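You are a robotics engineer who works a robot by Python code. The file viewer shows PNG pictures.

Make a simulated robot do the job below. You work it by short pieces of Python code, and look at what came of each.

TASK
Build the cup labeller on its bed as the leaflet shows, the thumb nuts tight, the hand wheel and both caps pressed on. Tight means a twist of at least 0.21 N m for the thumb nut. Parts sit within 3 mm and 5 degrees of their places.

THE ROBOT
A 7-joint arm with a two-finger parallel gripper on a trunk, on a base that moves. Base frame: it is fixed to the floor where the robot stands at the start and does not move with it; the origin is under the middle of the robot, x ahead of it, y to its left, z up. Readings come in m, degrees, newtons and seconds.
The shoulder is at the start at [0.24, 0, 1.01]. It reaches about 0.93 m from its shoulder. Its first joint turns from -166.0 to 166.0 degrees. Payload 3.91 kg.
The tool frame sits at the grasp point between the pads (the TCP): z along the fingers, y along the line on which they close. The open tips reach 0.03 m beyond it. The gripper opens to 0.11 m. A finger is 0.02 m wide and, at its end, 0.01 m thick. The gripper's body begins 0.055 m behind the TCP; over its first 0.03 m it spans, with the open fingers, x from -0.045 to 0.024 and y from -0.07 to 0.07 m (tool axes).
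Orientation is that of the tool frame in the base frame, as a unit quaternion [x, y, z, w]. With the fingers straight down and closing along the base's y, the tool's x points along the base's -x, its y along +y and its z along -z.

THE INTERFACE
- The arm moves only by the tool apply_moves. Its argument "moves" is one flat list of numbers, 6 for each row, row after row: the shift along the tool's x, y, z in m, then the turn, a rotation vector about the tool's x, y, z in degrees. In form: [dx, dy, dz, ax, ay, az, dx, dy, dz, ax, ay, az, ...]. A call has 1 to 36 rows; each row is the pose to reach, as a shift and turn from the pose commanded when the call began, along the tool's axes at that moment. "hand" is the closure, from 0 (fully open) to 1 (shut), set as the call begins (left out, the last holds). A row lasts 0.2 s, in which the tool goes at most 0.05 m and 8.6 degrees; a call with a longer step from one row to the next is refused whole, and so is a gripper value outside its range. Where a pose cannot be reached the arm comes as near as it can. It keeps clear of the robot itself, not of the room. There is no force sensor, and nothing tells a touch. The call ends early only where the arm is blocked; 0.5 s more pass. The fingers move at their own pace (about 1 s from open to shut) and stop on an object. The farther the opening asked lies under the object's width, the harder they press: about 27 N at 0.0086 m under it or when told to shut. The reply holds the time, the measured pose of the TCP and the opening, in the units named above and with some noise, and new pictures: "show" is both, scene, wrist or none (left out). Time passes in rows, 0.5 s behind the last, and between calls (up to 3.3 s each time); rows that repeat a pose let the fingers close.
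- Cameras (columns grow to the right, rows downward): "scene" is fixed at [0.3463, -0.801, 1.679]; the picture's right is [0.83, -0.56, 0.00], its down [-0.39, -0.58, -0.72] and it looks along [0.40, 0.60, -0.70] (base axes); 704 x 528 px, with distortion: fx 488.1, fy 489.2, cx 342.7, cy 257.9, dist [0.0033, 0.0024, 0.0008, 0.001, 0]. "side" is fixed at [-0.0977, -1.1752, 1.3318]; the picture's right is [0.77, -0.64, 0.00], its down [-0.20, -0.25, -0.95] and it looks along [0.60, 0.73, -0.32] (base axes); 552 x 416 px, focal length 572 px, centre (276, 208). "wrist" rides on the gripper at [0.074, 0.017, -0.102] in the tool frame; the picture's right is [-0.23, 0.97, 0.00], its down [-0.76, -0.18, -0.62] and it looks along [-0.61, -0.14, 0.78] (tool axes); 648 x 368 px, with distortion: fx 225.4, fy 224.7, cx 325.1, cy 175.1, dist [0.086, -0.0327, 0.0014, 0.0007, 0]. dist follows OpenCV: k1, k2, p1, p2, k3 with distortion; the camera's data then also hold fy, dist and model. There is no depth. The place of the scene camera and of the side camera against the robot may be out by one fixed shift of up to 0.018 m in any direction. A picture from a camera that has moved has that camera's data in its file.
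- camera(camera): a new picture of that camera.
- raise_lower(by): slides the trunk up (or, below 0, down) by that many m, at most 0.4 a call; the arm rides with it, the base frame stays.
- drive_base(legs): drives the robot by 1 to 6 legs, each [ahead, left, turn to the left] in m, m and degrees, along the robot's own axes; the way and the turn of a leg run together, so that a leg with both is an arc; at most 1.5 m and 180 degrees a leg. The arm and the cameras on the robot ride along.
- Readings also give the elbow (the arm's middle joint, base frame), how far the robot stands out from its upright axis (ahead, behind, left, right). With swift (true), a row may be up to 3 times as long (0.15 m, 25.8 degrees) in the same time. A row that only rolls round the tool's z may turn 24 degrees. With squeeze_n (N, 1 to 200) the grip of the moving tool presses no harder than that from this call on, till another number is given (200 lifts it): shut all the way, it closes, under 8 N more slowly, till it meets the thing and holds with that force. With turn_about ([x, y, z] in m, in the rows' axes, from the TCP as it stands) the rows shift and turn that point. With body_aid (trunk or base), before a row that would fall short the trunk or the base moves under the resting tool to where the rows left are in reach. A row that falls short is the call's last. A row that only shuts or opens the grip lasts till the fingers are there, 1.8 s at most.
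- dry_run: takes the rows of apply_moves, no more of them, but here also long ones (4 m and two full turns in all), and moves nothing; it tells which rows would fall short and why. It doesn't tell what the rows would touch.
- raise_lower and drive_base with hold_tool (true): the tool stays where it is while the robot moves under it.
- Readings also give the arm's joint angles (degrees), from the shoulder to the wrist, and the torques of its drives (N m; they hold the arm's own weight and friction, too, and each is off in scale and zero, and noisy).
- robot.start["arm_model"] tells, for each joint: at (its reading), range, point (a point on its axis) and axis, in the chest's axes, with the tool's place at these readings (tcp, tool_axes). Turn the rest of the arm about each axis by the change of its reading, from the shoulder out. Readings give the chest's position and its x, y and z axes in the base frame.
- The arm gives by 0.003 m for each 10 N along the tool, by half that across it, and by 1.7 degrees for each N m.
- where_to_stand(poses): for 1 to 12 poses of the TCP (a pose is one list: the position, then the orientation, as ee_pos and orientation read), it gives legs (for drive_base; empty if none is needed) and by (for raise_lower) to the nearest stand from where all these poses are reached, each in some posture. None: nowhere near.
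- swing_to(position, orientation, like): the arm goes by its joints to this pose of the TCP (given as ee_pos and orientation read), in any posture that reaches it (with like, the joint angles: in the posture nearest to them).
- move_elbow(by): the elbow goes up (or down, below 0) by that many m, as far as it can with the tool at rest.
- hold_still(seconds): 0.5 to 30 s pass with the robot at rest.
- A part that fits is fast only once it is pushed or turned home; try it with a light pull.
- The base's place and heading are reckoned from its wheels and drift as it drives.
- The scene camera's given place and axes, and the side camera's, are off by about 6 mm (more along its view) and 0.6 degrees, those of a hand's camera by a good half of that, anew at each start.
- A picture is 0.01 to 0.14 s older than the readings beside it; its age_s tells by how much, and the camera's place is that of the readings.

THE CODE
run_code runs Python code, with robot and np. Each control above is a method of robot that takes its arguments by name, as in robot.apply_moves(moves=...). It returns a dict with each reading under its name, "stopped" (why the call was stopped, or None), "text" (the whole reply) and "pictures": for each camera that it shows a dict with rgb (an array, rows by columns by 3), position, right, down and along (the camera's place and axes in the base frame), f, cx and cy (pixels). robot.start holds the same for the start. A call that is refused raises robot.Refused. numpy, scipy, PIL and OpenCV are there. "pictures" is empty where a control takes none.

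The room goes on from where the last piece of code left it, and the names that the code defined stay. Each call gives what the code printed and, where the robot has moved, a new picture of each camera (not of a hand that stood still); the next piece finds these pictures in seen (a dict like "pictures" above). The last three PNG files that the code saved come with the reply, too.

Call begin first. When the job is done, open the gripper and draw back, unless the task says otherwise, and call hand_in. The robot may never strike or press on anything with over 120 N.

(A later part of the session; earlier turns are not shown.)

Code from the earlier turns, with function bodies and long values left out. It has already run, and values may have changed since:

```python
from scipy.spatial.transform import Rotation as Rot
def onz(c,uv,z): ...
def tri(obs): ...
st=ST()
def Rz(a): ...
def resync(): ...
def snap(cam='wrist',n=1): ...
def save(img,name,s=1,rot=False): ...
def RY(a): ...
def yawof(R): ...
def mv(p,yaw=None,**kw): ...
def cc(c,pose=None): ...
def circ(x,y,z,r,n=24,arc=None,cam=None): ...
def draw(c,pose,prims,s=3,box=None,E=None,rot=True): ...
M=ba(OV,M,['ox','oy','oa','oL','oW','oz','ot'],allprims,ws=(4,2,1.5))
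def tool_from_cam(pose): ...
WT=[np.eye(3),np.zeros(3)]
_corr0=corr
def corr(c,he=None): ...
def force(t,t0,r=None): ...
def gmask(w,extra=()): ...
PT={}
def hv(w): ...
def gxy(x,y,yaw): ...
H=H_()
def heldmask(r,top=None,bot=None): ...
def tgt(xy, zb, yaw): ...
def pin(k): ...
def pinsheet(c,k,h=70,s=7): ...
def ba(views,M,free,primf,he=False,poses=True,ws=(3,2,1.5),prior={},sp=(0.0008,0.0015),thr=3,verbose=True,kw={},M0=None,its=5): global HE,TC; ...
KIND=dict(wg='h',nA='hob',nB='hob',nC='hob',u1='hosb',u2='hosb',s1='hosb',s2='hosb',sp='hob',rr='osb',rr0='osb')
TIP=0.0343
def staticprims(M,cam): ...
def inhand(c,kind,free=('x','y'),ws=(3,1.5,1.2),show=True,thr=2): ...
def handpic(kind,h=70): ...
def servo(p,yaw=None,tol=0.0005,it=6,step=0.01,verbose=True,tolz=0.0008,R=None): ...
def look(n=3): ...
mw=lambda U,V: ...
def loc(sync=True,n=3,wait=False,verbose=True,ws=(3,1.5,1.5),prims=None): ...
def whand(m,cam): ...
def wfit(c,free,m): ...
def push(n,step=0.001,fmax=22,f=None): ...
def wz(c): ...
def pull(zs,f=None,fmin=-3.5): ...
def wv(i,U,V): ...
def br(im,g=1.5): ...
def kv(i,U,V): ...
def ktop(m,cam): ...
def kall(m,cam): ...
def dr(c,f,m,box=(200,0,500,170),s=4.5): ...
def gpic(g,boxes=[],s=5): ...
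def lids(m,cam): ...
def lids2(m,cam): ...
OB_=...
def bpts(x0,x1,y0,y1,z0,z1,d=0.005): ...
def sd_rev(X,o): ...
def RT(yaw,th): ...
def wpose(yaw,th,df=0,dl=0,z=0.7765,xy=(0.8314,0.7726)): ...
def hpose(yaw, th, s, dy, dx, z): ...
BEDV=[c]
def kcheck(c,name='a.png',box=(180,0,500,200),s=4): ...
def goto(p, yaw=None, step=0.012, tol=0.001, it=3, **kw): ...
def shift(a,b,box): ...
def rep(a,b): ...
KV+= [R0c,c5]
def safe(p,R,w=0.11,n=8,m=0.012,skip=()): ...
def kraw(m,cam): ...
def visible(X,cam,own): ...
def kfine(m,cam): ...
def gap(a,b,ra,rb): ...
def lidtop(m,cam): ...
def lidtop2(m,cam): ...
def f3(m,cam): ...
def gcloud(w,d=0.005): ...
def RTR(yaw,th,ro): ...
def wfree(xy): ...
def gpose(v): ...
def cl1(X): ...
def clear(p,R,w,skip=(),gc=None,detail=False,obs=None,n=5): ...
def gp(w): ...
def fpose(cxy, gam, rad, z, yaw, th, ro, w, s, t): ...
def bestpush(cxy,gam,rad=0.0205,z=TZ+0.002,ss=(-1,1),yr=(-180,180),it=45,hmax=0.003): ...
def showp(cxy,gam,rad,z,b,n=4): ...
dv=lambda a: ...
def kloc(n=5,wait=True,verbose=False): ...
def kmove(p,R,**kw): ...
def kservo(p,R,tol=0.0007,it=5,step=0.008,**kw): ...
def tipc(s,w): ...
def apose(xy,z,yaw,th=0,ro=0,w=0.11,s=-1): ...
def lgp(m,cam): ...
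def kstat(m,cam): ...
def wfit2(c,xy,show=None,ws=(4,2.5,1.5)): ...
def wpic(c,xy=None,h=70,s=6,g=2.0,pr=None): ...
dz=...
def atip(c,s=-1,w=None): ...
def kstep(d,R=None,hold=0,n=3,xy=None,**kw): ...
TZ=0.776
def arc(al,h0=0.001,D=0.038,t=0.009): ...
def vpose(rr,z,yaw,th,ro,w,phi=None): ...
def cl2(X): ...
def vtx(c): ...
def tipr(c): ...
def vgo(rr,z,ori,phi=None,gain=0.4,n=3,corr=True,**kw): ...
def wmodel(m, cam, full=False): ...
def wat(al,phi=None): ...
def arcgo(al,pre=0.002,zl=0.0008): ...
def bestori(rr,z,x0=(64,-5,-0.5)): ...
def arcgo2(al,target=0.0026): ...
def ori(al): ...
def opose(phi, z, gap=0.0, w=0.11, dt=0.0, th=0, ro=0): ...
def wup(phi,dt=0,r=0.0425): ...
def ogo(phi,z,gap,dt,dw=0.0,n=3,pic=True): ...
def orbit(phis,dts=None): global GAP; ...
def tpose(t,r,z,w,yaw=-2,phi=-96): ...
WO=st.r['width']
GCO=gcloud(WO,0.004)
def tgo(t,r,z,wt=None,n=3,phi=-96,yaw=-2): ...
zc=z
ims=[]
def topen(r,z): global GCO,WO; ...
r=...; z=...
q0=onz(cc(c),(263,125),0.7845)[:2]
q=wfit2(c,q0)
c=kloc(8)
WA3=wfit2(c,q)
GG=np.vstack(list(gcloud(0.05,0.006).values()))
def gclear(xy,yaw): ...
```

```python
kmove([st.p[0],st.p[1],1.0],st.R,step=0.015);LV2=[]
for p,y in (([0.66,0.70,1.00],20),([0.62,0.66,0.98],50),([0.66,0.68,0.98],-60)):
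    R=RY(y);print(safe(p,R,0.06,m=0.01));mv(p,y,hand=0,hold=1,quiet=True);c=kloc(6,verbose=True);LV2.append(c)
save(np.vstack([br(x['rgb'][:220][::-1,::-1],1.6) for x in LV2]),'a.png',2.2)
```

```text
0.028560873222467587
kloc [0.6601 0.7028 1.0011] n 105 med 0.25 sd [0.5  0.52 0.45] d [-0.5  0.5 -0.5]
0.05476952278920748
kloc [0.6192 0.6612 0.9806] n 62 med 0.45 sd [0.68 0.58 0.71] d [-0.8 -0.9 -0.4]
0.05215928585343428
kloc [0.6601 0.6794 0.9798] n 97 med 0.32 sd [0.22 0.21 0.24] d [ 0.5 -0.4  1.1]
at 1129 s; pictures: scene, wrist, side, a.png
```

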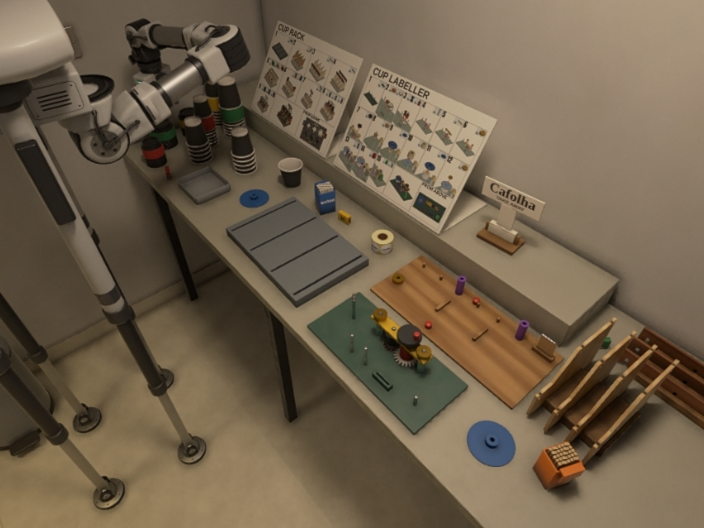

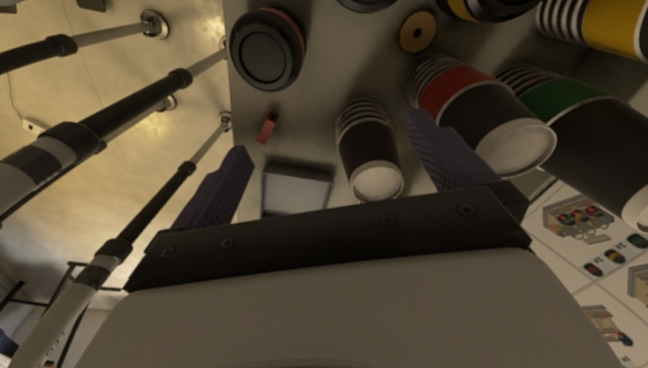

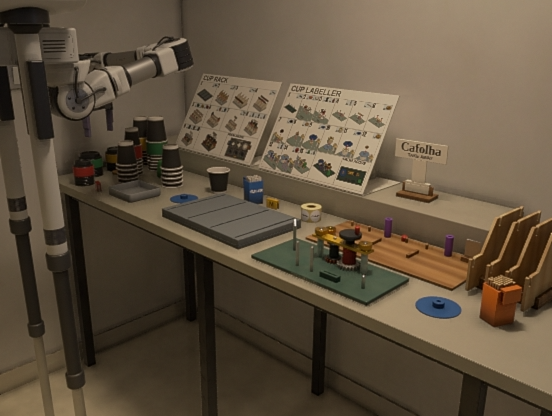

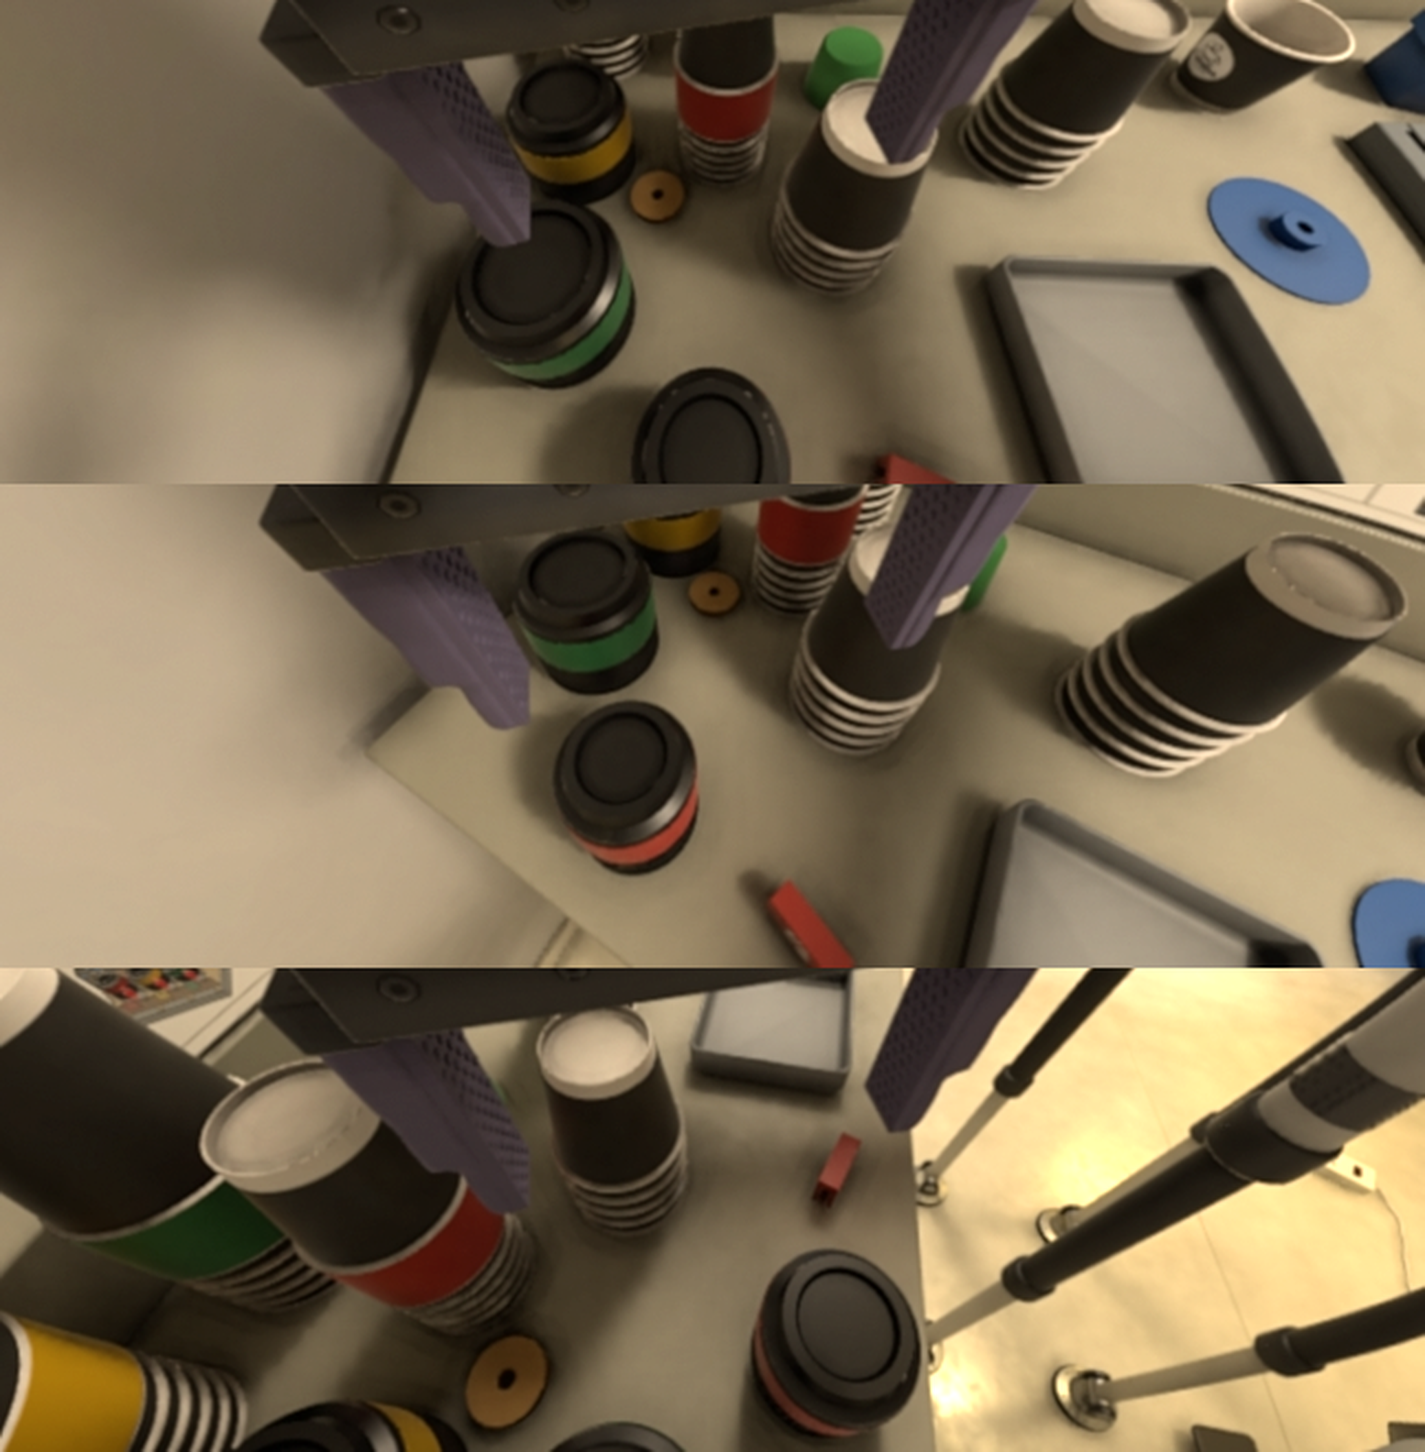

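```python
def lv(i,U,V): return cc(LV2[i]),(647-((U+.5)/2.2-.5),219-((V%484+.5)/2.2-.5))
X,res=tri([lv(0,710,452),lv(1,622,762),lv(2,848,1315)]);print(X,res)
LR=ba(LV2,dict(x=X[0],y=X[1],z1=0.807,z2=0.84,r=0.034,zt=0.857,ri=0.021),['x','y','r','ri'],lgp,poses=False,ws=(4,3,2,1.5),thr=1)
print('clip',tri([lv(1,783,897),lv(2,824,1178)])[0],onz(*lv(2,850,1140),0.795))
def s2p(m,cam): return {'t':circ(m['x'],m['y'],m['zt'],m['rt']+0.0008,16,arc=(-55,55),cam=cam),'u':circ(m['x'],m['y'],m['zt']+0.008,m['rt'],20,arc=(115,245),cam=cam),'b':circ(m['x'],m['y'],0.7765,m['r'],14,arc=(-55,55),cam=cam)}
S2m=ba(LV2+[KV[7],KV[9],KV[14]],dict(x=0.7288,y=0.631,zt=0.907,rt=0.0255,r=0.036),['x','y','zt','rt','r'],s2p,poses=False,ws=(4,3,2,1.5),thr=1.5)
OB_['S2']=(S2m['x'],S2m['y'],0.0375,0.835,S2m['rt']+0.001,S2m['zt']+0.009);OB_['Lr']=(LR['x'],LR['y'],LR['r']+0.001,0.846,LR['r']-0.005,0.858);OB_['clip']=(0.598,0.585,0.024,0.8,0.024,0.802)
NEAR=('Y','Gs','Rs','Ly','Lg','S2','co','Lr','clip')
res=[]
for x in np.arange(0.64,0.71,0.01):
    for y in np.arange(0.64,0.74,0.01):
        if wfree([x,y])<0.003: continue
        b=max((round(gclear([x,y],a)*1e3,1),a) for a in range(-120,70,10));res.append((float(b[0]),b[1],round(x,3),round(y,3)))
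res.sort(reverse=True);print([tuple(float(a) for a in r_) for r_ in res[:12]])
```

```text
[0.5961 0.693  0.8543] [array([-2. , -2.7]), array([-1.1,  2.1]), array([-0.2, -2.2])]
n 168 med px 0.32 x=0.5967(0.05) y=0.6941(0.04) r=0.0342(0.04) ri=0.0205(0.05)
clip [0.6072 0.6049 0.7986] [0.5973 0.5691 0.795 ]
n 228 med px 0.39 x=0.7286(0.06) y=0.6308(0.10) zt=0.9078(0.14) rt=0.0251(0.04) r=0.0345(0.10)
[(15.9, -50.0, 0.7, 0.73), (13.3, -40.0, 0.7, 0.72), (12.7, -40.0, 0.69, 0.72), (12.5, -60.0, 0.69, 0.73), (12.2, -50.0, 0.64, 0.65), (10.4, -10.0, 0.66, 0.69), (10.1, -100.0, 0.69, 0.71), (9.5, -40.0, 0.68, 0.71), (9.2, -70.0, 0.68, 0.72), (8.8, 0.0, 0.66, 0.7), (8.8, -10.0, 0.67, 0.7), (8.6, 60.0, 0.66, 0.72)]
at 1129 s; pictures: none, as the robot has not moved
```

```python
GOAL=np.array([0.700,0.730]);res=[]
for s in (1,-1):
    for w in (0.0,0.04,0.06,0.08,0.095,0.11):
        for yaw in range(-180,70,10):
            v=[]
            for f in (0,0.33,0.66,1):
                p,R=apose(WA3+(GOAL-WA3)*f+0.004*dv(206),0.7855,yaw,0,0,w,s);v.append(cl2(gp(w)@R.T+p))
                if v[-1]<-0.01: break
            res.append((round(min(v)*1e3,1),s,w,yaw,np.round(np.array(v)*1e3).tolist()))
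res.sort(reverse=True)
for r_ in res[:8]: print(r_)
res.sort(key=lambda a:-min(a[4][:2]))
for r_ in res[:5]: print(r_)
```

```text
(np.float64(3.2), 1, 0.08, -40, [4.0, 4.0, 3.0, 9.0])
(np.float64(2.0), 1, 0.095, -180, [2.0, 6.0, 10.0, 2.0])
(np.float64(2.0), -1, 0.095, 0, [2.0, 6.0, 14.0, 2.0])
(np.float64(1.9), 1, 0.04, -60, [2.0, 4.0, 12.0, 10.0])
(np.float64(-0.1), 1, 0.11, -150, [3.0, 3.0, -0.0, 1.0])
(np.float64(-0.1), -1, 0.11, 30, [3.0, 3.0, -0.0, 1.0])
(np.float64(-0.4), 1, 0.095, -40, [4.0, -0.0, 2.0, 9.0])
(np.float64(-1.6), -1, 0.11, -10, [-2.0, 4.0, 5.0, 12.0])
(np.float64(-7.8), 1, 0.095, -170, [11.0, 16.0, 4.0, -8.0])
(np.float64(-7.8), -1, 0.095, 10, [11.0, 16.0, 4.0, -8.0])
(np.float64(-7.7), 1, 0.08, -50, [5.0, 10.0, -0.0, -8.0])
(np.float64(3.2), 1, 0.08, -40, [4.0, 4.0, 3.0, 9.0])
(np.float64(-1.8), 1, 0.06, -50, [4.0, 10.0, 12.0, -2.0])
at 1129 s; pictures: none, as the robot has not moved
```

```python
WO=0.097;fs=np.linspace(0,1,13);ys=[]
for f in fs:
    b=max((cl2(gp(WO)@apose(WA3+(GOAL-WA3)*f+0.003*dv(206),0.7855,y,0,0,WO)[1].T+apose(WA3+(GOAL-WA3)*f+0.003*dv(206),0.7855,y,0,0,WO)[0]),y) for y in range(-24,24,2));ys.append(b)
print([(round(a*1e3,1),y) for a,y in ys]);ys=np.polyval(np.polyfit(fs,[y for a,y in ys],1),fs)
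PP=[apose(WA3+(GOAL-WA3)*f+0.003*dv(206),0.7855,y,0,0,WO) for f,y in zip(fs,ys)];cs=[clear(p,R,WO) for p,R in PP];print(np.round(np.array(cs)*1e3,1));assert min(cs)>0.005
p,R=PP[0]
mv([0.70,0.74,1.01],0,hand=hv(WO),quiet=True);safe([p[0],p[1],1.0],R,WO,m=0.005);kmove([p[0],p[1],1.0],R)
for dz in (0.10,0.05,0.004): safe(p+[0,0,dz],R,WO,m=0.004);c=kservo(p+[0,0,dz],R,step=0.012,tol=0.001)
st.t0=np.array(st.r['joint torques'])
for i in range(8):
    c=kstep([0,0,-0.001])
    if c['F'][2]>2.5 and c['tool'][0][2]-st.p[2]>0.0015: break
dz=st.p[2]-p[2];q=wfit2(c,WA3)
for p,R in PP[1:]:
    a0=atip(c);c=kstep(p+[0,0,dz]-st.p,R);q=wfit2(c,q+(atip(c)-a0)[:2],ws=(2.5,1.5))
    if np.abs(c['F'][:3]).max()>12: print('force');break
kmove(st.p+[0,0,0.01],st.R,step=0.004);kmove(st.p+[0,0,0.10],st.R,step=0.015,hold=1);c=kloc(8);WA4=wfit2(c,q);save(wpic(c,WA4),'a.png')
```

```text
[(np.float64(10.5), 22), (np.float64(11.8), 22), (np.float64(12.2), 20), (np.float64(12.9), 6), (np.float64(14.3), 6), (np.float64(15.6), 6), (np.float64(16.8), 6), (np.float64(16.8), 4), (np.float64(16.3), 2), (np.float64(15.2), 0), (np.float64(14.1), -2), (np.float64(12.8), -4), (np.float64(11.6), -6)]
[ 9.8 10.5 11.4 12.5 13.8 15.3 16.8 16.8 16.6 15.9 15.  13.9 12.7]
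kservo 1 err [ 0.1  0.2 -0.2] [ 0.13 -0.27  0.31] n 98 med 0.17 sd [0.3 0.4 0.2] q7 -99.0 | f1/wall 9.7 body/wall 13.8 wrist/wall 17.4
kservo 1 err [ 0.3  0.7 -0.3] [-0.19  0.2  -0.23] n 69 med 0.29 sd [0.2 0.3 0.2] q7 -98.8 | f1/wall 9.0 body/wall 13.1 wrist/wall 15.9
GUARD [-1.0947  1.4957  3.0458] [-1.2159 -0.7375 -0.3575]
Traceback (most recent call last):
  File "code149", line 8, in <module>
    for dz in (0.10,0.05,0.004): safe(p+[0,0,dz],R,WO,m=0.004);c=kservo(p+[0,0,dz],R,step=0.012,tol=0.001)
                                                                 ~~~~~~^^^^^^^^^^^^^^^^^^^^^^^^^^^^^^^^^^^
  File "code117", line 15, in kservo
    if np.abs(e).max()>(0.005 if i==0 else 0.003) or np.abs(acc).max()>0.005: print('GUARD',e*1e3,acc*1e3);st.p=p-acc;raise RuntimeError('guard')
                                                                                                                      ^^^^^^^^^^^^^^^^^^^^^^^^^^^
RuntimeError: guard
at 1138 s; pictures: scene, wrist, side
```

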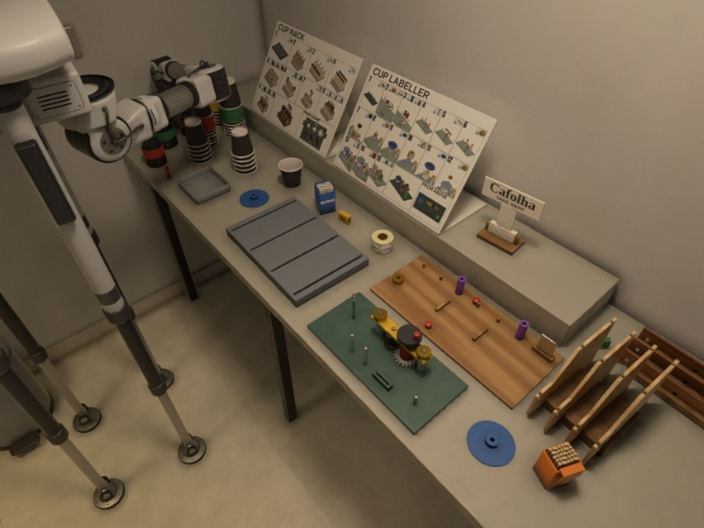

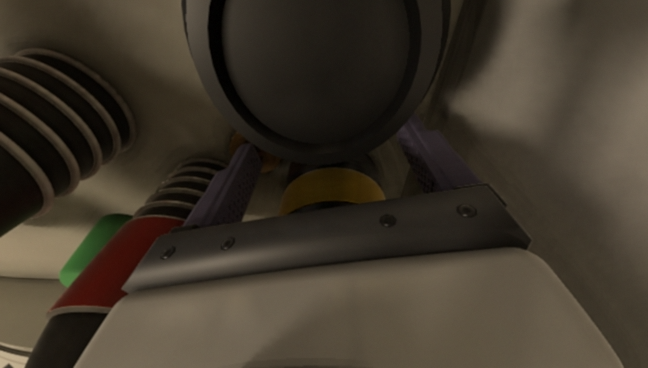

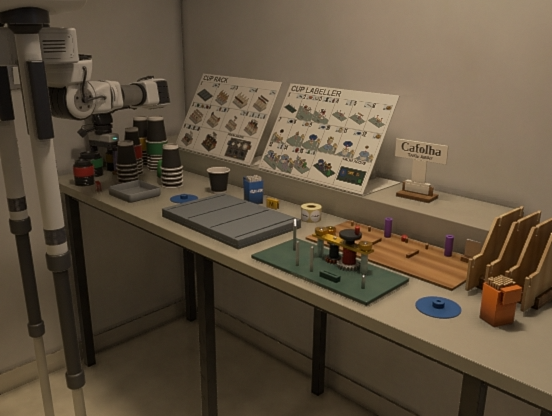

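```python
c=look(3);print(c['tool'][0]-PP[0][0],st.r['joint torques']);st.p,st.R=c['tool'][0].copy(),c['tool'][1].copy()
def rstep(p,R):
    kmove(p,R,step=0.004);c=snap(n=2);c['r']=st.r;c['WT']=[WT[0].copy(),WT[1].copy()];c['pose']=corr(c);c['tool']=tool_from_cam(c['pose']);c['mask']=gmask(st.r['width']);F=force(st.r['joint torques'],st.t0);c['F']=F;c['e']=c['tool'][0]-p
    print('tip',atip(c),'lag',np.round(c['e']*1e3,1),'F',F[:3].round(1),'|',clear(*c['tool'],WO,gc=gcloud(WO,0.005),detail=True,n=2));return c
p,R=PP[0];c=rstep(p+[0,0,0.004],R);st.t0=np.array(st.r['joint torques'])
for dz in np.arange(0.002,-0.0051,-0.001):
    c=rstep(p+[0,0,dz],R)
    if c['F'][2]>3 and c['e'][2]>0.001: break
for p,R in PP[1:]:
    c=rstep(p+[0,0,dz],R)
    if np.abs(c['F'][:3]).max()>14: print('force');break
kmove(st.p+[0,0,0.01],st.R,step=0.004);kmove(st.p+[0,0,0.12],st.R,step=0.015,hold=1);c=kloc(8,verbose=True);WA4=wfit2(c,GOAL,ws=(6,4,2.5,1.5));save(wpic(c,WA4),'a.png')
```

```text
[-0.0002  0.001   0.0047] [0.12, 18.55, 7.64, 0.5, -0.16, -0.05, -0.06]
tip [0.7417 0.7494 0.7892] lag [ 1.2 -0.5  0.2] F [ 1.6  1.8 -0.5] | f1/wall 10.3 body/wall 15.1
tip [0.7418 0.7491 0.7862] lag [ 1.5 -0.7 -0.9] F [-0.7 -0.   0.4] | f1/wall 10.5 body/wall 15.3
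tip [0.7419 0.7494 0.7862] lag [ 1.5 -0.4  0.1] F [-0.5 -0.7  0.3] | f1/wall 10.2 body/wall 15.0
tip [0.7414 0.7488 0.7851] lag [ 1. -1. -0.] F [-0.6 -1.5  2.6] | f1/wall 10.8 body/wall 15.5
tip [0.7414 0.7488 0.7851] lag [ 1.  -1.   0.8] F [-0.9 -2.2  5.4] | f1/wall 10.8 body/wall 15.4
tip [0.7406 0.7493 0.7843] lag [ 0.1 -0.4  1. ] F [-1.  -1.8  7.2] | f1/wall 10.2 body/wall 14.6
tip [0.7415 0.7493 0.7845] lag [ 1.1 -0.4  2. ] F [-2.9  0.2  9.1] | f1/wall 10.3 body/wall 14.5
tip [0.7397 0.7474 0.785 ] lag [ 2.5 -0.4  2.3] F [2.2 2.1 7.9] | f1/wall 11.1 body/wall 15.8
tip [0.7355 0.7455 0.7841] lag [ 2.  -0.6  1.2] F [ 1.3 -1.6  7.9] | f1/wall 11.8 body/Lg 14.8
tip [0.7329 0.7432 0.7844] lag [ 2.9 -1.1  1.6] F [1.2 0.6 7.7] | f1/wall 13.7 body/Lg 15.3
tip [0.7291 0.7425 0.7841] lag [ 2.4 -0.1  1.5] F [1.8 1.6 6.5] | f1/wall 14.1 body/Lg 15.0
tip [0.7263 0.7412 0.7835] lag [3.5 0.1 0.9] F [1.6 1.8 6.3] | body/Lg 14.6 body/Ly 15.2
tip [0.7222 0.7383 0.7855] lag [ 2.9 -0.9  2.9] F [ 1.1 -0.7  5.9] | body/Lg 16.7 body/Ly 17.1
tip [0.7161 0.7372 0.7851] lag [ 0.5 -0.4  2.6] F [1.9 0.3 6.6] | body/Lg 16.4 f1/Lg 17.0
tip [0.7131 0.7362 0.7845] lag [1.2 0.3 2. ] F [2.3 0.1 8.5] | body/Lg 15.8 body/Ly 16.4
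tip [0.7105 0.7349 0.7846] lag [2.2 0.9 2. ] F [2.8 1.7 7.7] | f1/Ly 14.8 body/Lg 15.7
tip [0.7074 0.7321 0.784 ] lag [2.8 0.  1.2] F [1.5 0.1 7.9] | f1/Ly 12.6 body/Lg 14.8
tip [0.7019 0.7309 0.7847] lag [1.  0.3 2.2] F [2.1 1.8 6.7] | f1/Ly 13.1 f1/Lg 15.0
tip [0.6998 0.7288 0.7857] lag [2.4 0.3 2.8] F [ 1.9 -1.4  6.4] | f1/Ly 10.4 f1/Lg 14.9
kloc [0.7079 0.7805 0.9444] n 110 med 0.20 sd [0.34 0.41 0.26] d [0.3 0.  0.4]
washer [0.7007 0.7281] n 35 med 0.09 r,phi from Ly 109.5 -129.4
at 1152 s; pictures: scene, wrist, side, a.png
```

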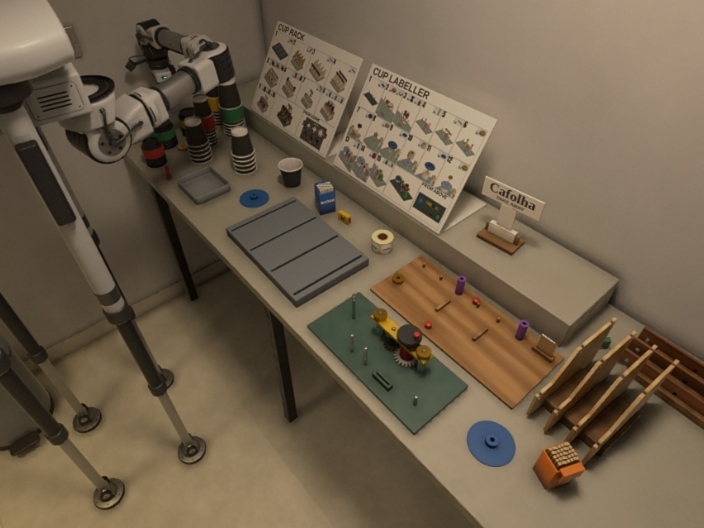

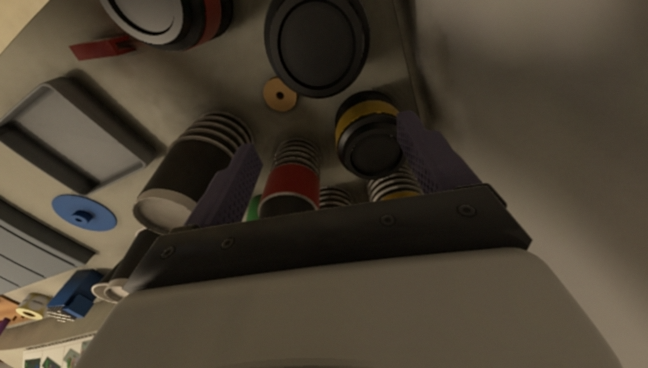

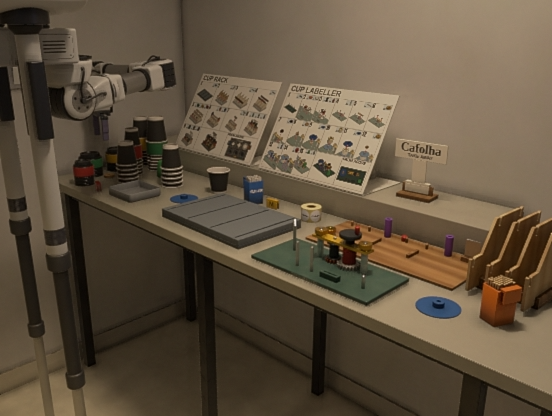

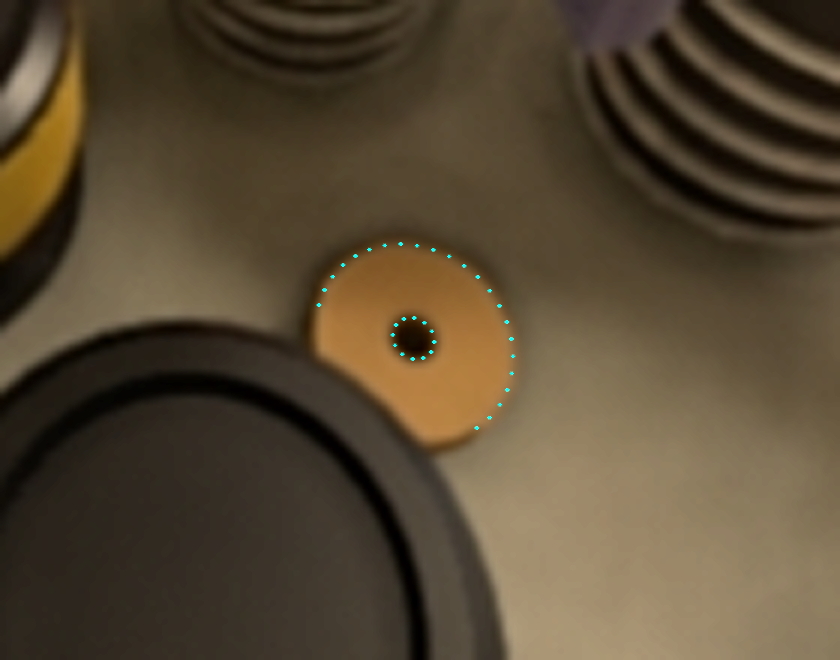

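```python
yaw=-48;g=np.r_[gxy(*WA4,yaw),TZ+0.002+TIP];print(clear(g,RY(yaw),0.05,detail=True))
kmove([st.p[0],st.p[1],0.99],st.R,hand=hv(0.05),step=0.015);safe([g[0],g[1],0.99],RY(yaw),0.05,m=0.006);mv([g[0],g[1],0.99],yaw,quiet=True)
safe(g+[0,0,0.07],RY(yaw),0.05,m=0.006);st.mask=gmask(0.05);c=goto(g+[0,0,0.07]);q=wfit2(c,WA4)
c=goto(g+[0,0,0.016]);q=wfit2(c,q);g=np.r_[gxy(*q,yaw),TZ+0.002+TIP];ims=[wpic(c,q)]
c=goto(g+[0,0,0.005],step=0.005);c=goto(g,step=0.003,it=2);q=wfit2(c,q);ims.append(wpic(c,q));print(st.r['joint torques'])
save(np.hstack(ims),'a.png')
```

```text
motor/Rs 15.2 body/Rs 16.0 body/Lg 17.4 motor/S2 19.6 f1/Lg 21.7
goto [0.7007 0.7269 0.8837] err [-0.9  0.3  1.4]
washer [0.6998 0.7284] n 37 med 0.20 r,phi from Ly 109.9 -129.8
goto [0.7014 0.7264 0.829 ] err [-0.2 -0.3  0.7]
washer [0.7012 0.7274] n 16 med 0.14 r,phi from Ly 109.8 -128.9
goto [0.7036 0.7259 0.8176] err [ 1.6 -0.   0.3]
goto [0.7025 0.7262 0.8118] err [ 0.4  0.3 -0.5]
washer [0.7011 0.7289] n 5 med 0.03 r,phi from Ly 108.7 -129.5
[0.11, 15.95, 7.85, 0.34, -0.14, -0.1, -0.09]
at 1168 s; pictures: scene, wrist, side, a.png
```

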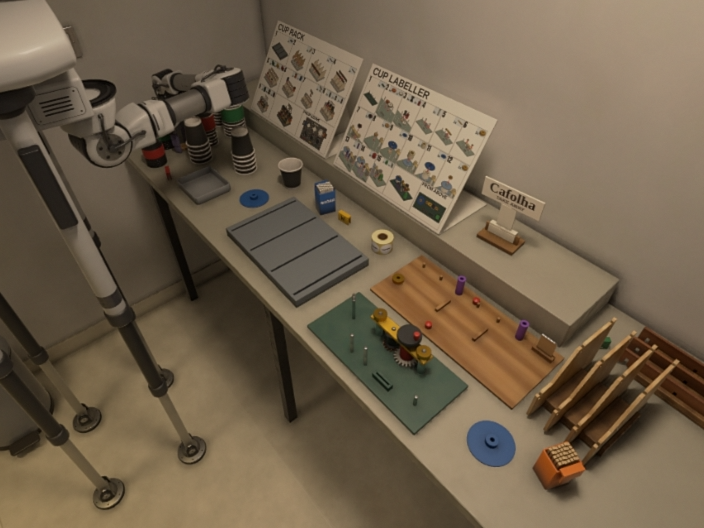

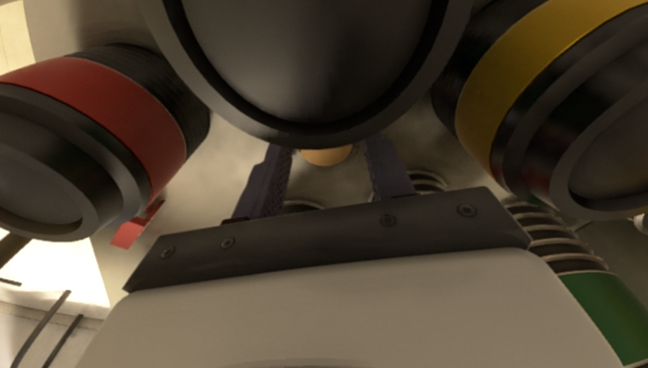

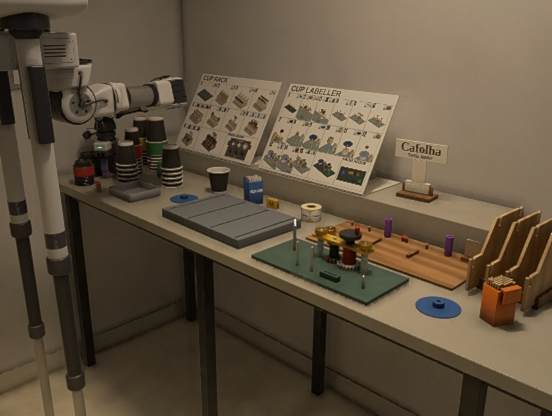

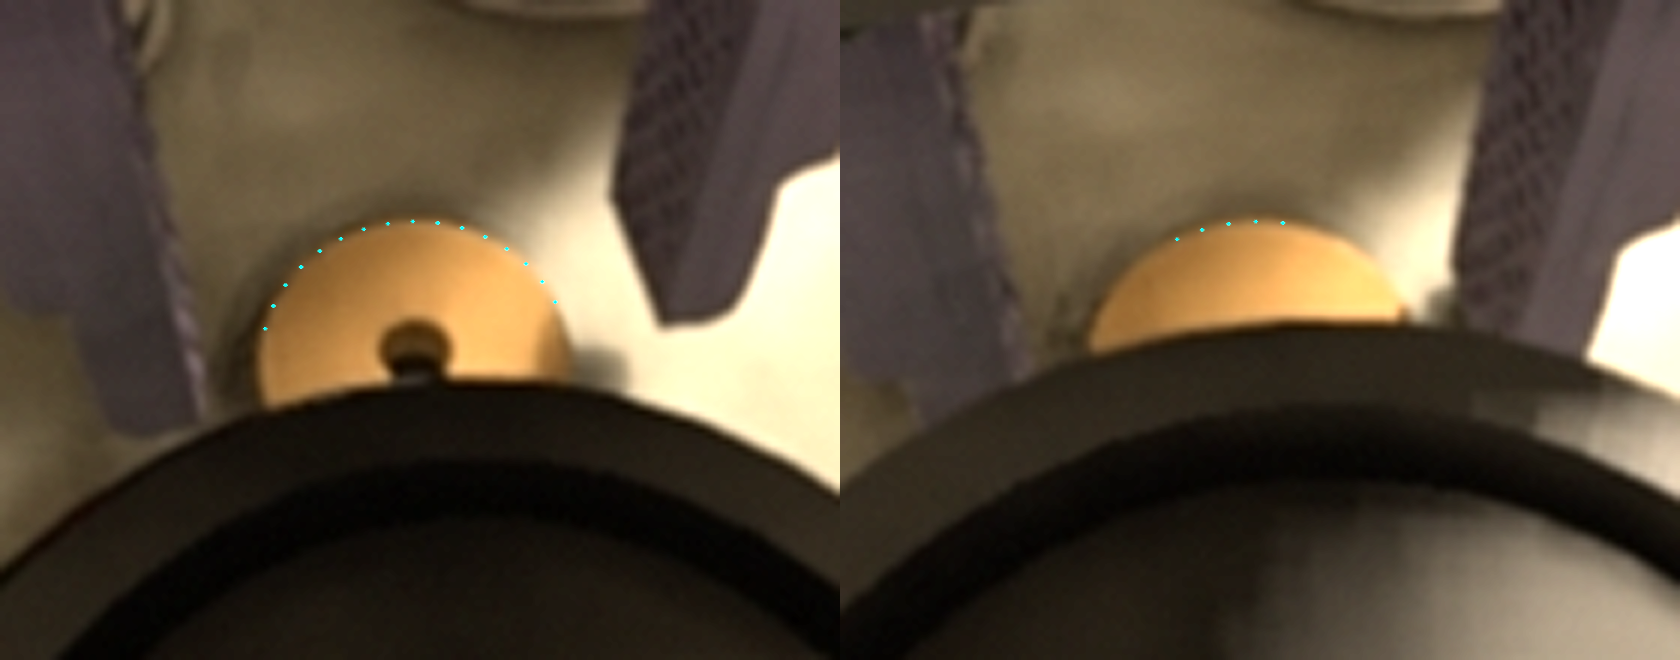

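```python
PT['wa']=dict(x=q[0],y=q[1],z=0.7855,r=0.0188,rh=0.0042,H=0.0095);KIND['wa']='hob'
mv(st.p,hand=1,hold=6,quiet=True,squeeze_n=200);c=look(3);H.k='wa';H.dz=c['tool'][0][2]-0.7855;H.h=0.0095;H.m=None;print(st.r['width'],H.dz)
mv(st.p+[0,0,0.04],step=0.008,quiet=True);mv([st.p[0],st.p[1],1.02],step=0.02,quiet=True);mv([0.68,0.45,1.04],-40,quiet=True)
st.mask=gmask(st.r['width']);c=look(8);m=inhand(c,'ho',('x','y','z'));m=inhand(c,'hob',('x','y','z','tx','ty'));print(H.off,st.r['width']);save(br(handpic('hob',55),1.3),'a.png')
```

```text
0.0365 0.026150738629795445
n 22 med px 0.35 x=-0.0062(0.26) y=0.0019(0.13) z=-0.0189(0.50)
n 40 med px 0.39 x=-0.0039(0.25) y=0.0009(0.11) z=-0.0232(0.53) tx=0.0006(0.09) ty=0.0006(0.15)
[0.0033 0.0014 0.0232] 0.0365
at 1176 s; pictures: scene, wrist, side, a.png
```

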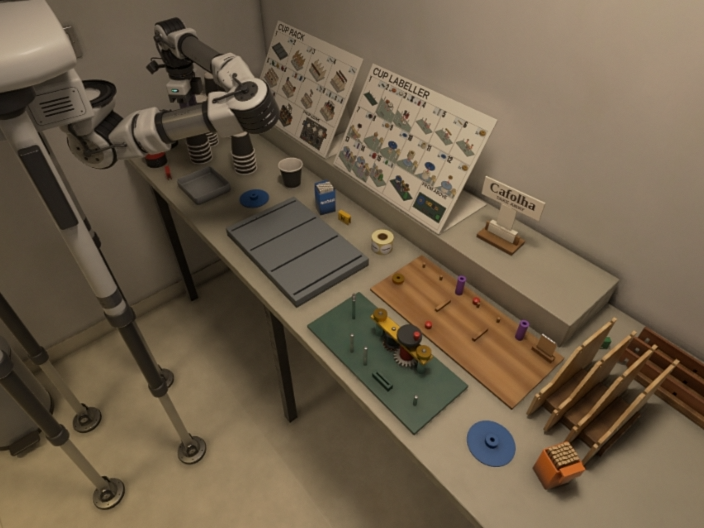

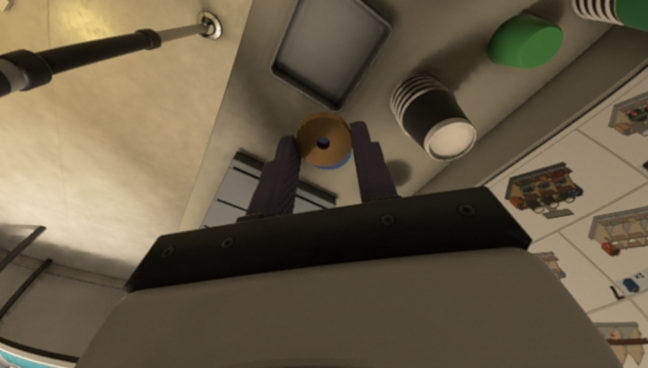

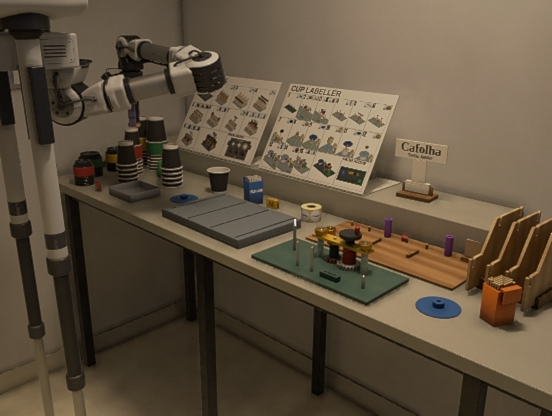

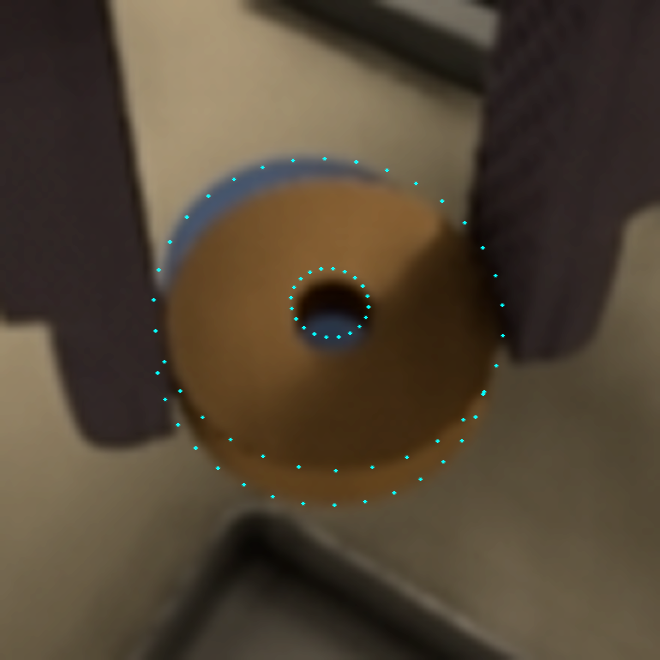

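```python
mv([0.68,0.1,1.02],-80,quiet=True);mv([0.74,-0.17,0.99],-130)
H.off=np.array([0.0016,0.0004,0.025]);heldmask(0.021);c=look(6);BEDV.append(c)
def reloc(views,init=None,ws=(12,8,5,3,2,1.5)):
    # find the shift/turn map<-odometry from views of the bed
    Ws=[]
    for c in views:
        v={k:c[k] for k in c if k not in('pose','d','E','tool')};P0_,R0_=_corr0(c,None)
        if init is not None: v['WT']=init
        ba([v],M,[],staticprims,ws=ws[:3],sp=(0.01,0.01),verbose=False);v['WT']=[v['pose'][1]@R0_.T,v['pose'][0]-v['pose'][1]@R0_.T@P0_];v.pop('pose')
        ba([v],M,[],staticprims,ws=ws[3:],sp=(0.003,0.005),verbose=False);Rw=v['pose'][1]@R0_.T
        print('n',ba.n,'med %.2f'%ba.med,'shift at cam',np.round((v['pose'][0]-P0_)*1e3,1),'rot',np.degrees(Rot.from_matrix(Rw).as_rotvec()).round(2));Ws.append((P0_,v['pose'][0],Rot.from_matrix(Rw).as_rotvec(),v))
    return Ws
Ws=reloc(BEDV)
v=Ws[-1][3];save(draw(v,v['pose'],staticprims(M,v['pose'][0]),2.5),'a.png')
```

```text
t 1181.1 p [ 0.7408 -0.1737  0.9825] err mm [ 0.8 -3.7 -7.5] deg [ 0.5 -0.2  0.2] w 0.0365 q [100.2, 96.3, -86.1, 88.4, -83.3, 94.0, -62.1] 
n 157 med 0.46 shift at cam [-5.3  6.9 -1.9] rot [-0.14 -0.7   0.12]
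n 129 med 0.22 shift at cam [-0.7  5.7 -0.5] rot [ 0.08 -0.16 -0.36]
n 115 med 0.14 shift at cam [4.  8.1 1.1] rot [-0.23  0.26 -0.28]
at 1182 s; pictures: scene, wrist, side, a.png
```

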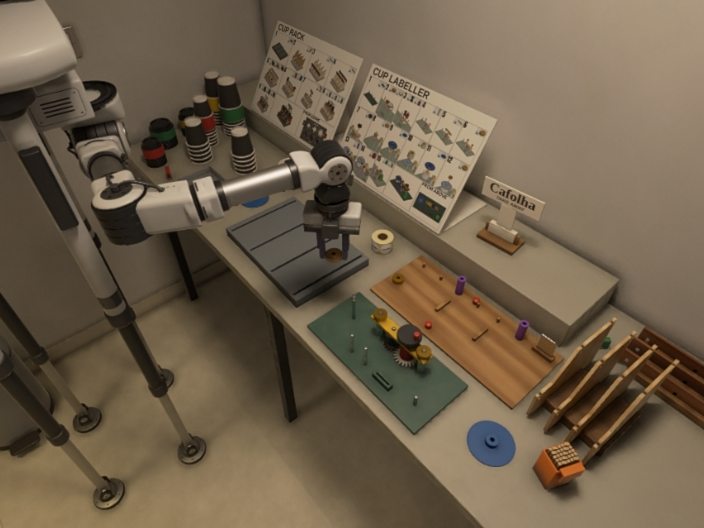

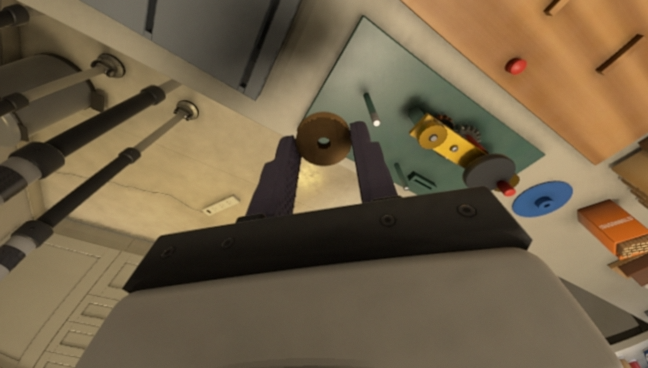

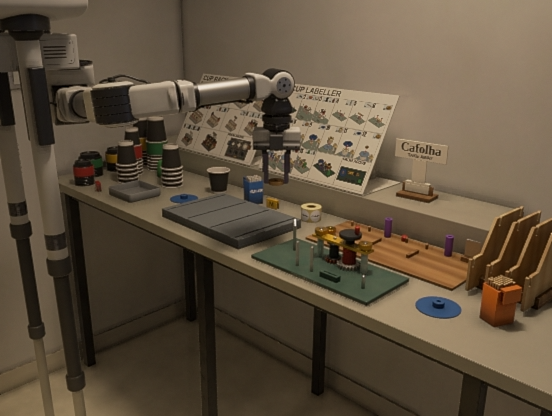

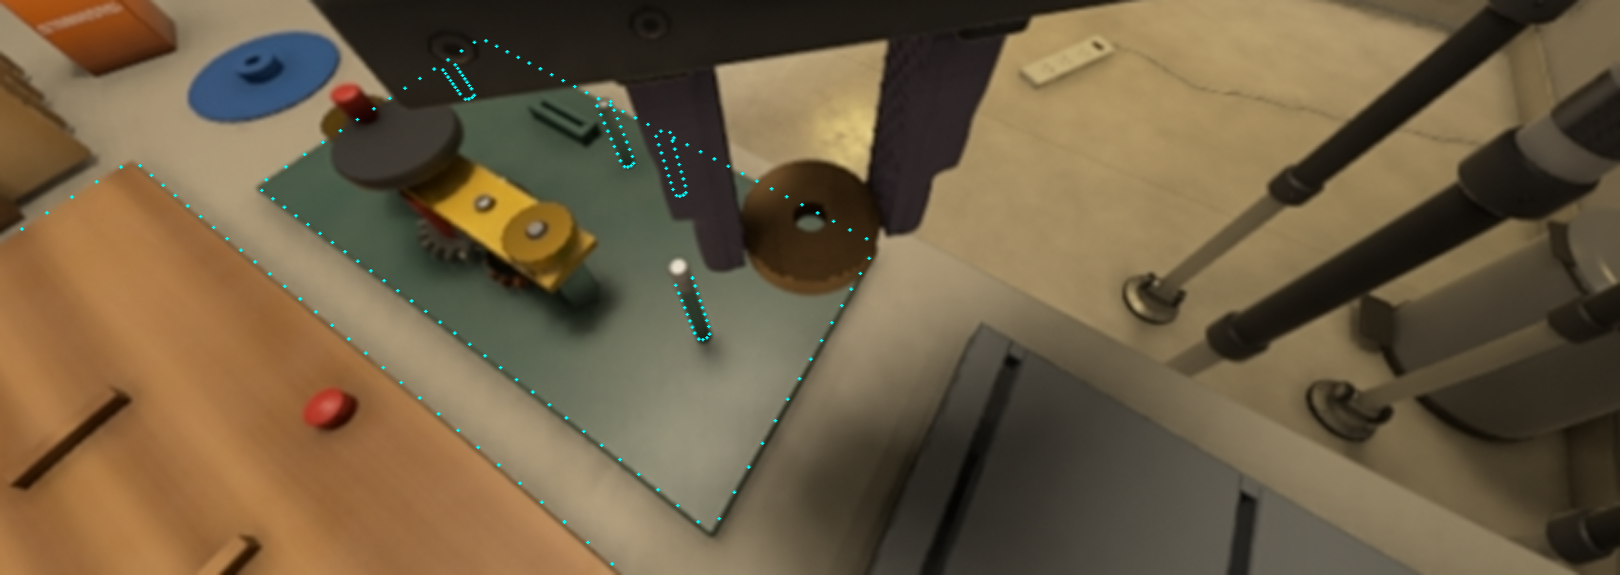

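```python
WT_I=[np.eye(3),np.zeros(3)]
def setWT(W_):
    WT[0]=W_[0].copy();WT[1]=W_[1].copy();resync();st.yaw=st.yaw+((yawof(st.R)-st.yaw+180)%360-180)
def mkWT(at,shift,yaw): Rw=Rz(yaw);return [Rw,np.array(at)+np.array(shift)-Rw@np.array(at)]
setWT(mkWT(Ws[-1][0],[0.003,0.0075,0.0005],-0.3))
mv([0.755,-0.215,0.95],-84);ds=[]
c=loc(ws=(6,4,2,1.5));ds.append(c['d'])
mv([0.755,-0.222,0.925],-84,quiet=True);c=loc(ws=(5,3,2,1.5),n=6);ds.append(c['d'])
H.m=None;H.dz=0.026;m=inhand(c,'ho',('x','y','z'));m=inhand(c,'hob',('x','y','z','tx','ty'));print(H.off)
save(np.hstack([br(handpic('hob',55),1.3),pinsheet(c,'P0',55,6)]),'a.png')
```

```text
t 1183.4 p [ 0.7544 -0.2142  0.9508] err mm [-0.6  0.8  0.8] deg [ 0.  -0.2 -0.5] w 0.0365 q [95.7, 93.3, -88.3, 76.8, -87.1, 92.3, -115.2] 
loc [ 0.7522 -0.2172  0.9498] vs cmd mm [-2.84 -2.24 -0.15] deg [-0.12 -0.03 -0.35] n 217 med 0.19 sd [0.19 0.27 0.16] d [-2.6 -3.8 -0.8]
loc [ 0.7549 -0.2215  0.9251] vs cmd mm [-0.12  0.48  0.14] deg [0.05 0.01 0.19] n 216 med 0.20 sd [0.17 0.21 0.13] d [-1.8 -2.8  0.8]
n 39 med px 0.20 x=-0.0013(0.23) y=0.0001(0.09) z=-0.0300(0.39)
n 52 med px 0.17 x=-0.0009(0.20) y=-0.0000(0.09) z=-0.0307(0.40) tx=0.0000(0.08) ty=-0.0002(0.11)
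[ 0.0009 -0.0002  0.0307]
at 1184 s; pictures: scene, wrist, side, a.png
```

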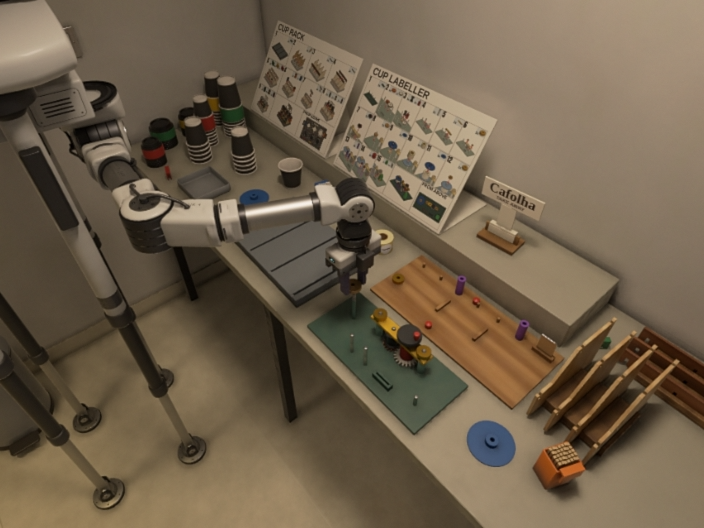

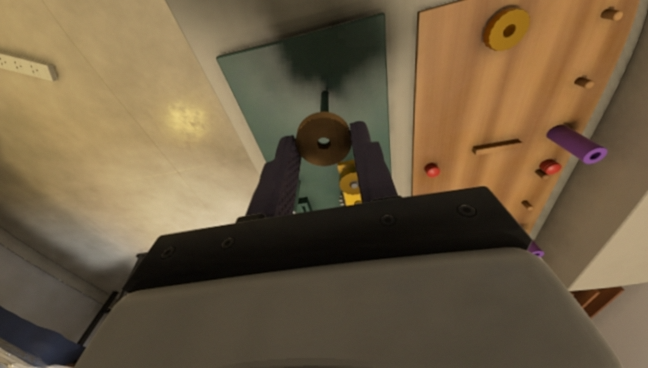

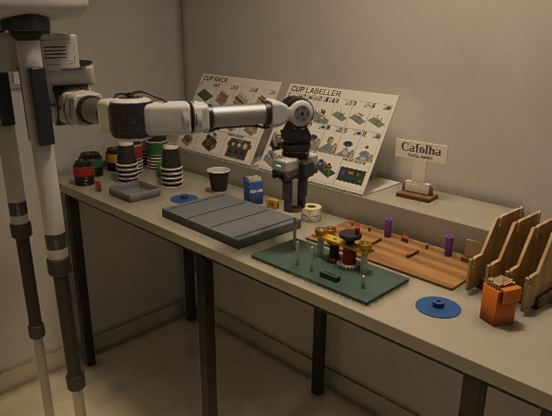

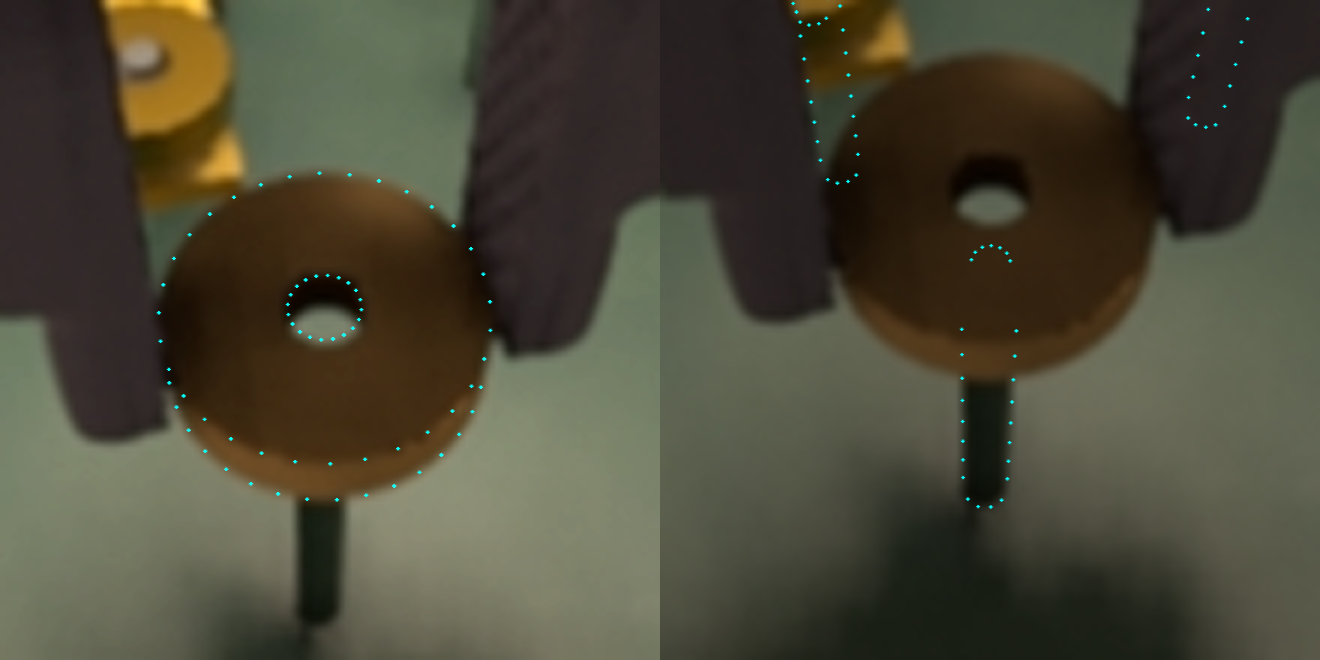

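```python
WT[1]=WT[1]+np.array([-0.002,-0.003,0])
P_=pin('P0');H.off=np.array([0.003,0.0004,0.026]);heldmask(0.021,top=0.024,bot=0.041)
T=tgt(P_+[0.009,0,0],P_[2]+0.008,-84);c=servo(T,tol=0.0008);st.t0=np.array(st.r['joint torques'])
for i in range(13):
    mv(st.p+[0,0,-0.001],quiet=True,hold=0);c=loc(sync=False,verbose=False);F=force(st.r['joint torques'],st.t0);lag=c['tool'][0][2]-st.p[2]
    print('tool over post %.2f lag %.1f F %.1f'%((c['tool'][0][2]-P_[2])*1e3,lag*1e3,F[2]))
    if lag>0.0022 and F[2]>2.5: break
zb=c['tool'][0][2]-P_[2]
mv(st.p+[0,0,0.009],quiet=True);c=loc()
H.dz=zb-0.0095;H.m=None;m=inhand(c,'hob',('x','y','r','rh'));print(zb,H.off)
save(br(handpic('hob',55),1.3),'a.png')
```

```text
servo 0 err [ 0.24 -0.07 -0.44] [ 0.11 -0.08  0.21] n 205 med 0.19 d [-1.3 -0.7 -0.7]
tool over post 42.67 lag 0.2 F -0.0
tool over post 42.23 lag 0.7 F 0.3
tool over post 41.19 lag 0.7 F 0.1
tool over post 40.58 lag 1.1 F -0.2
tool over post 40.20 lag 1.7 F 0.2
tool over post 39.19 lag 1.7 F 0.3
tool over post 38.08 lag 1.6 F 1.3
tool over post 38.05 lag 2.6 F 1.8
tool over post 38.00 lag 3.5 F 3.8
loc [ 0.7617 -0.2277  0.9155] vs cmd mm [-1.23 -0.57  2.36] deg [ 0.12 -0.15  0.21] n 208 med 0.19 sd [0.15 0.18 0.11] d [-1.5 -0.8  0. ]
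n 52 med px 0.22 x=-0.0022(0.05) y=0.0003(0.06) r=0.0186(0.05) rh=0.0045(0.06)
0.03799922461678973 [0.0022 0.0003 0.0285]
at 1189 s; pictures: scene, wrist, side, a.png
```

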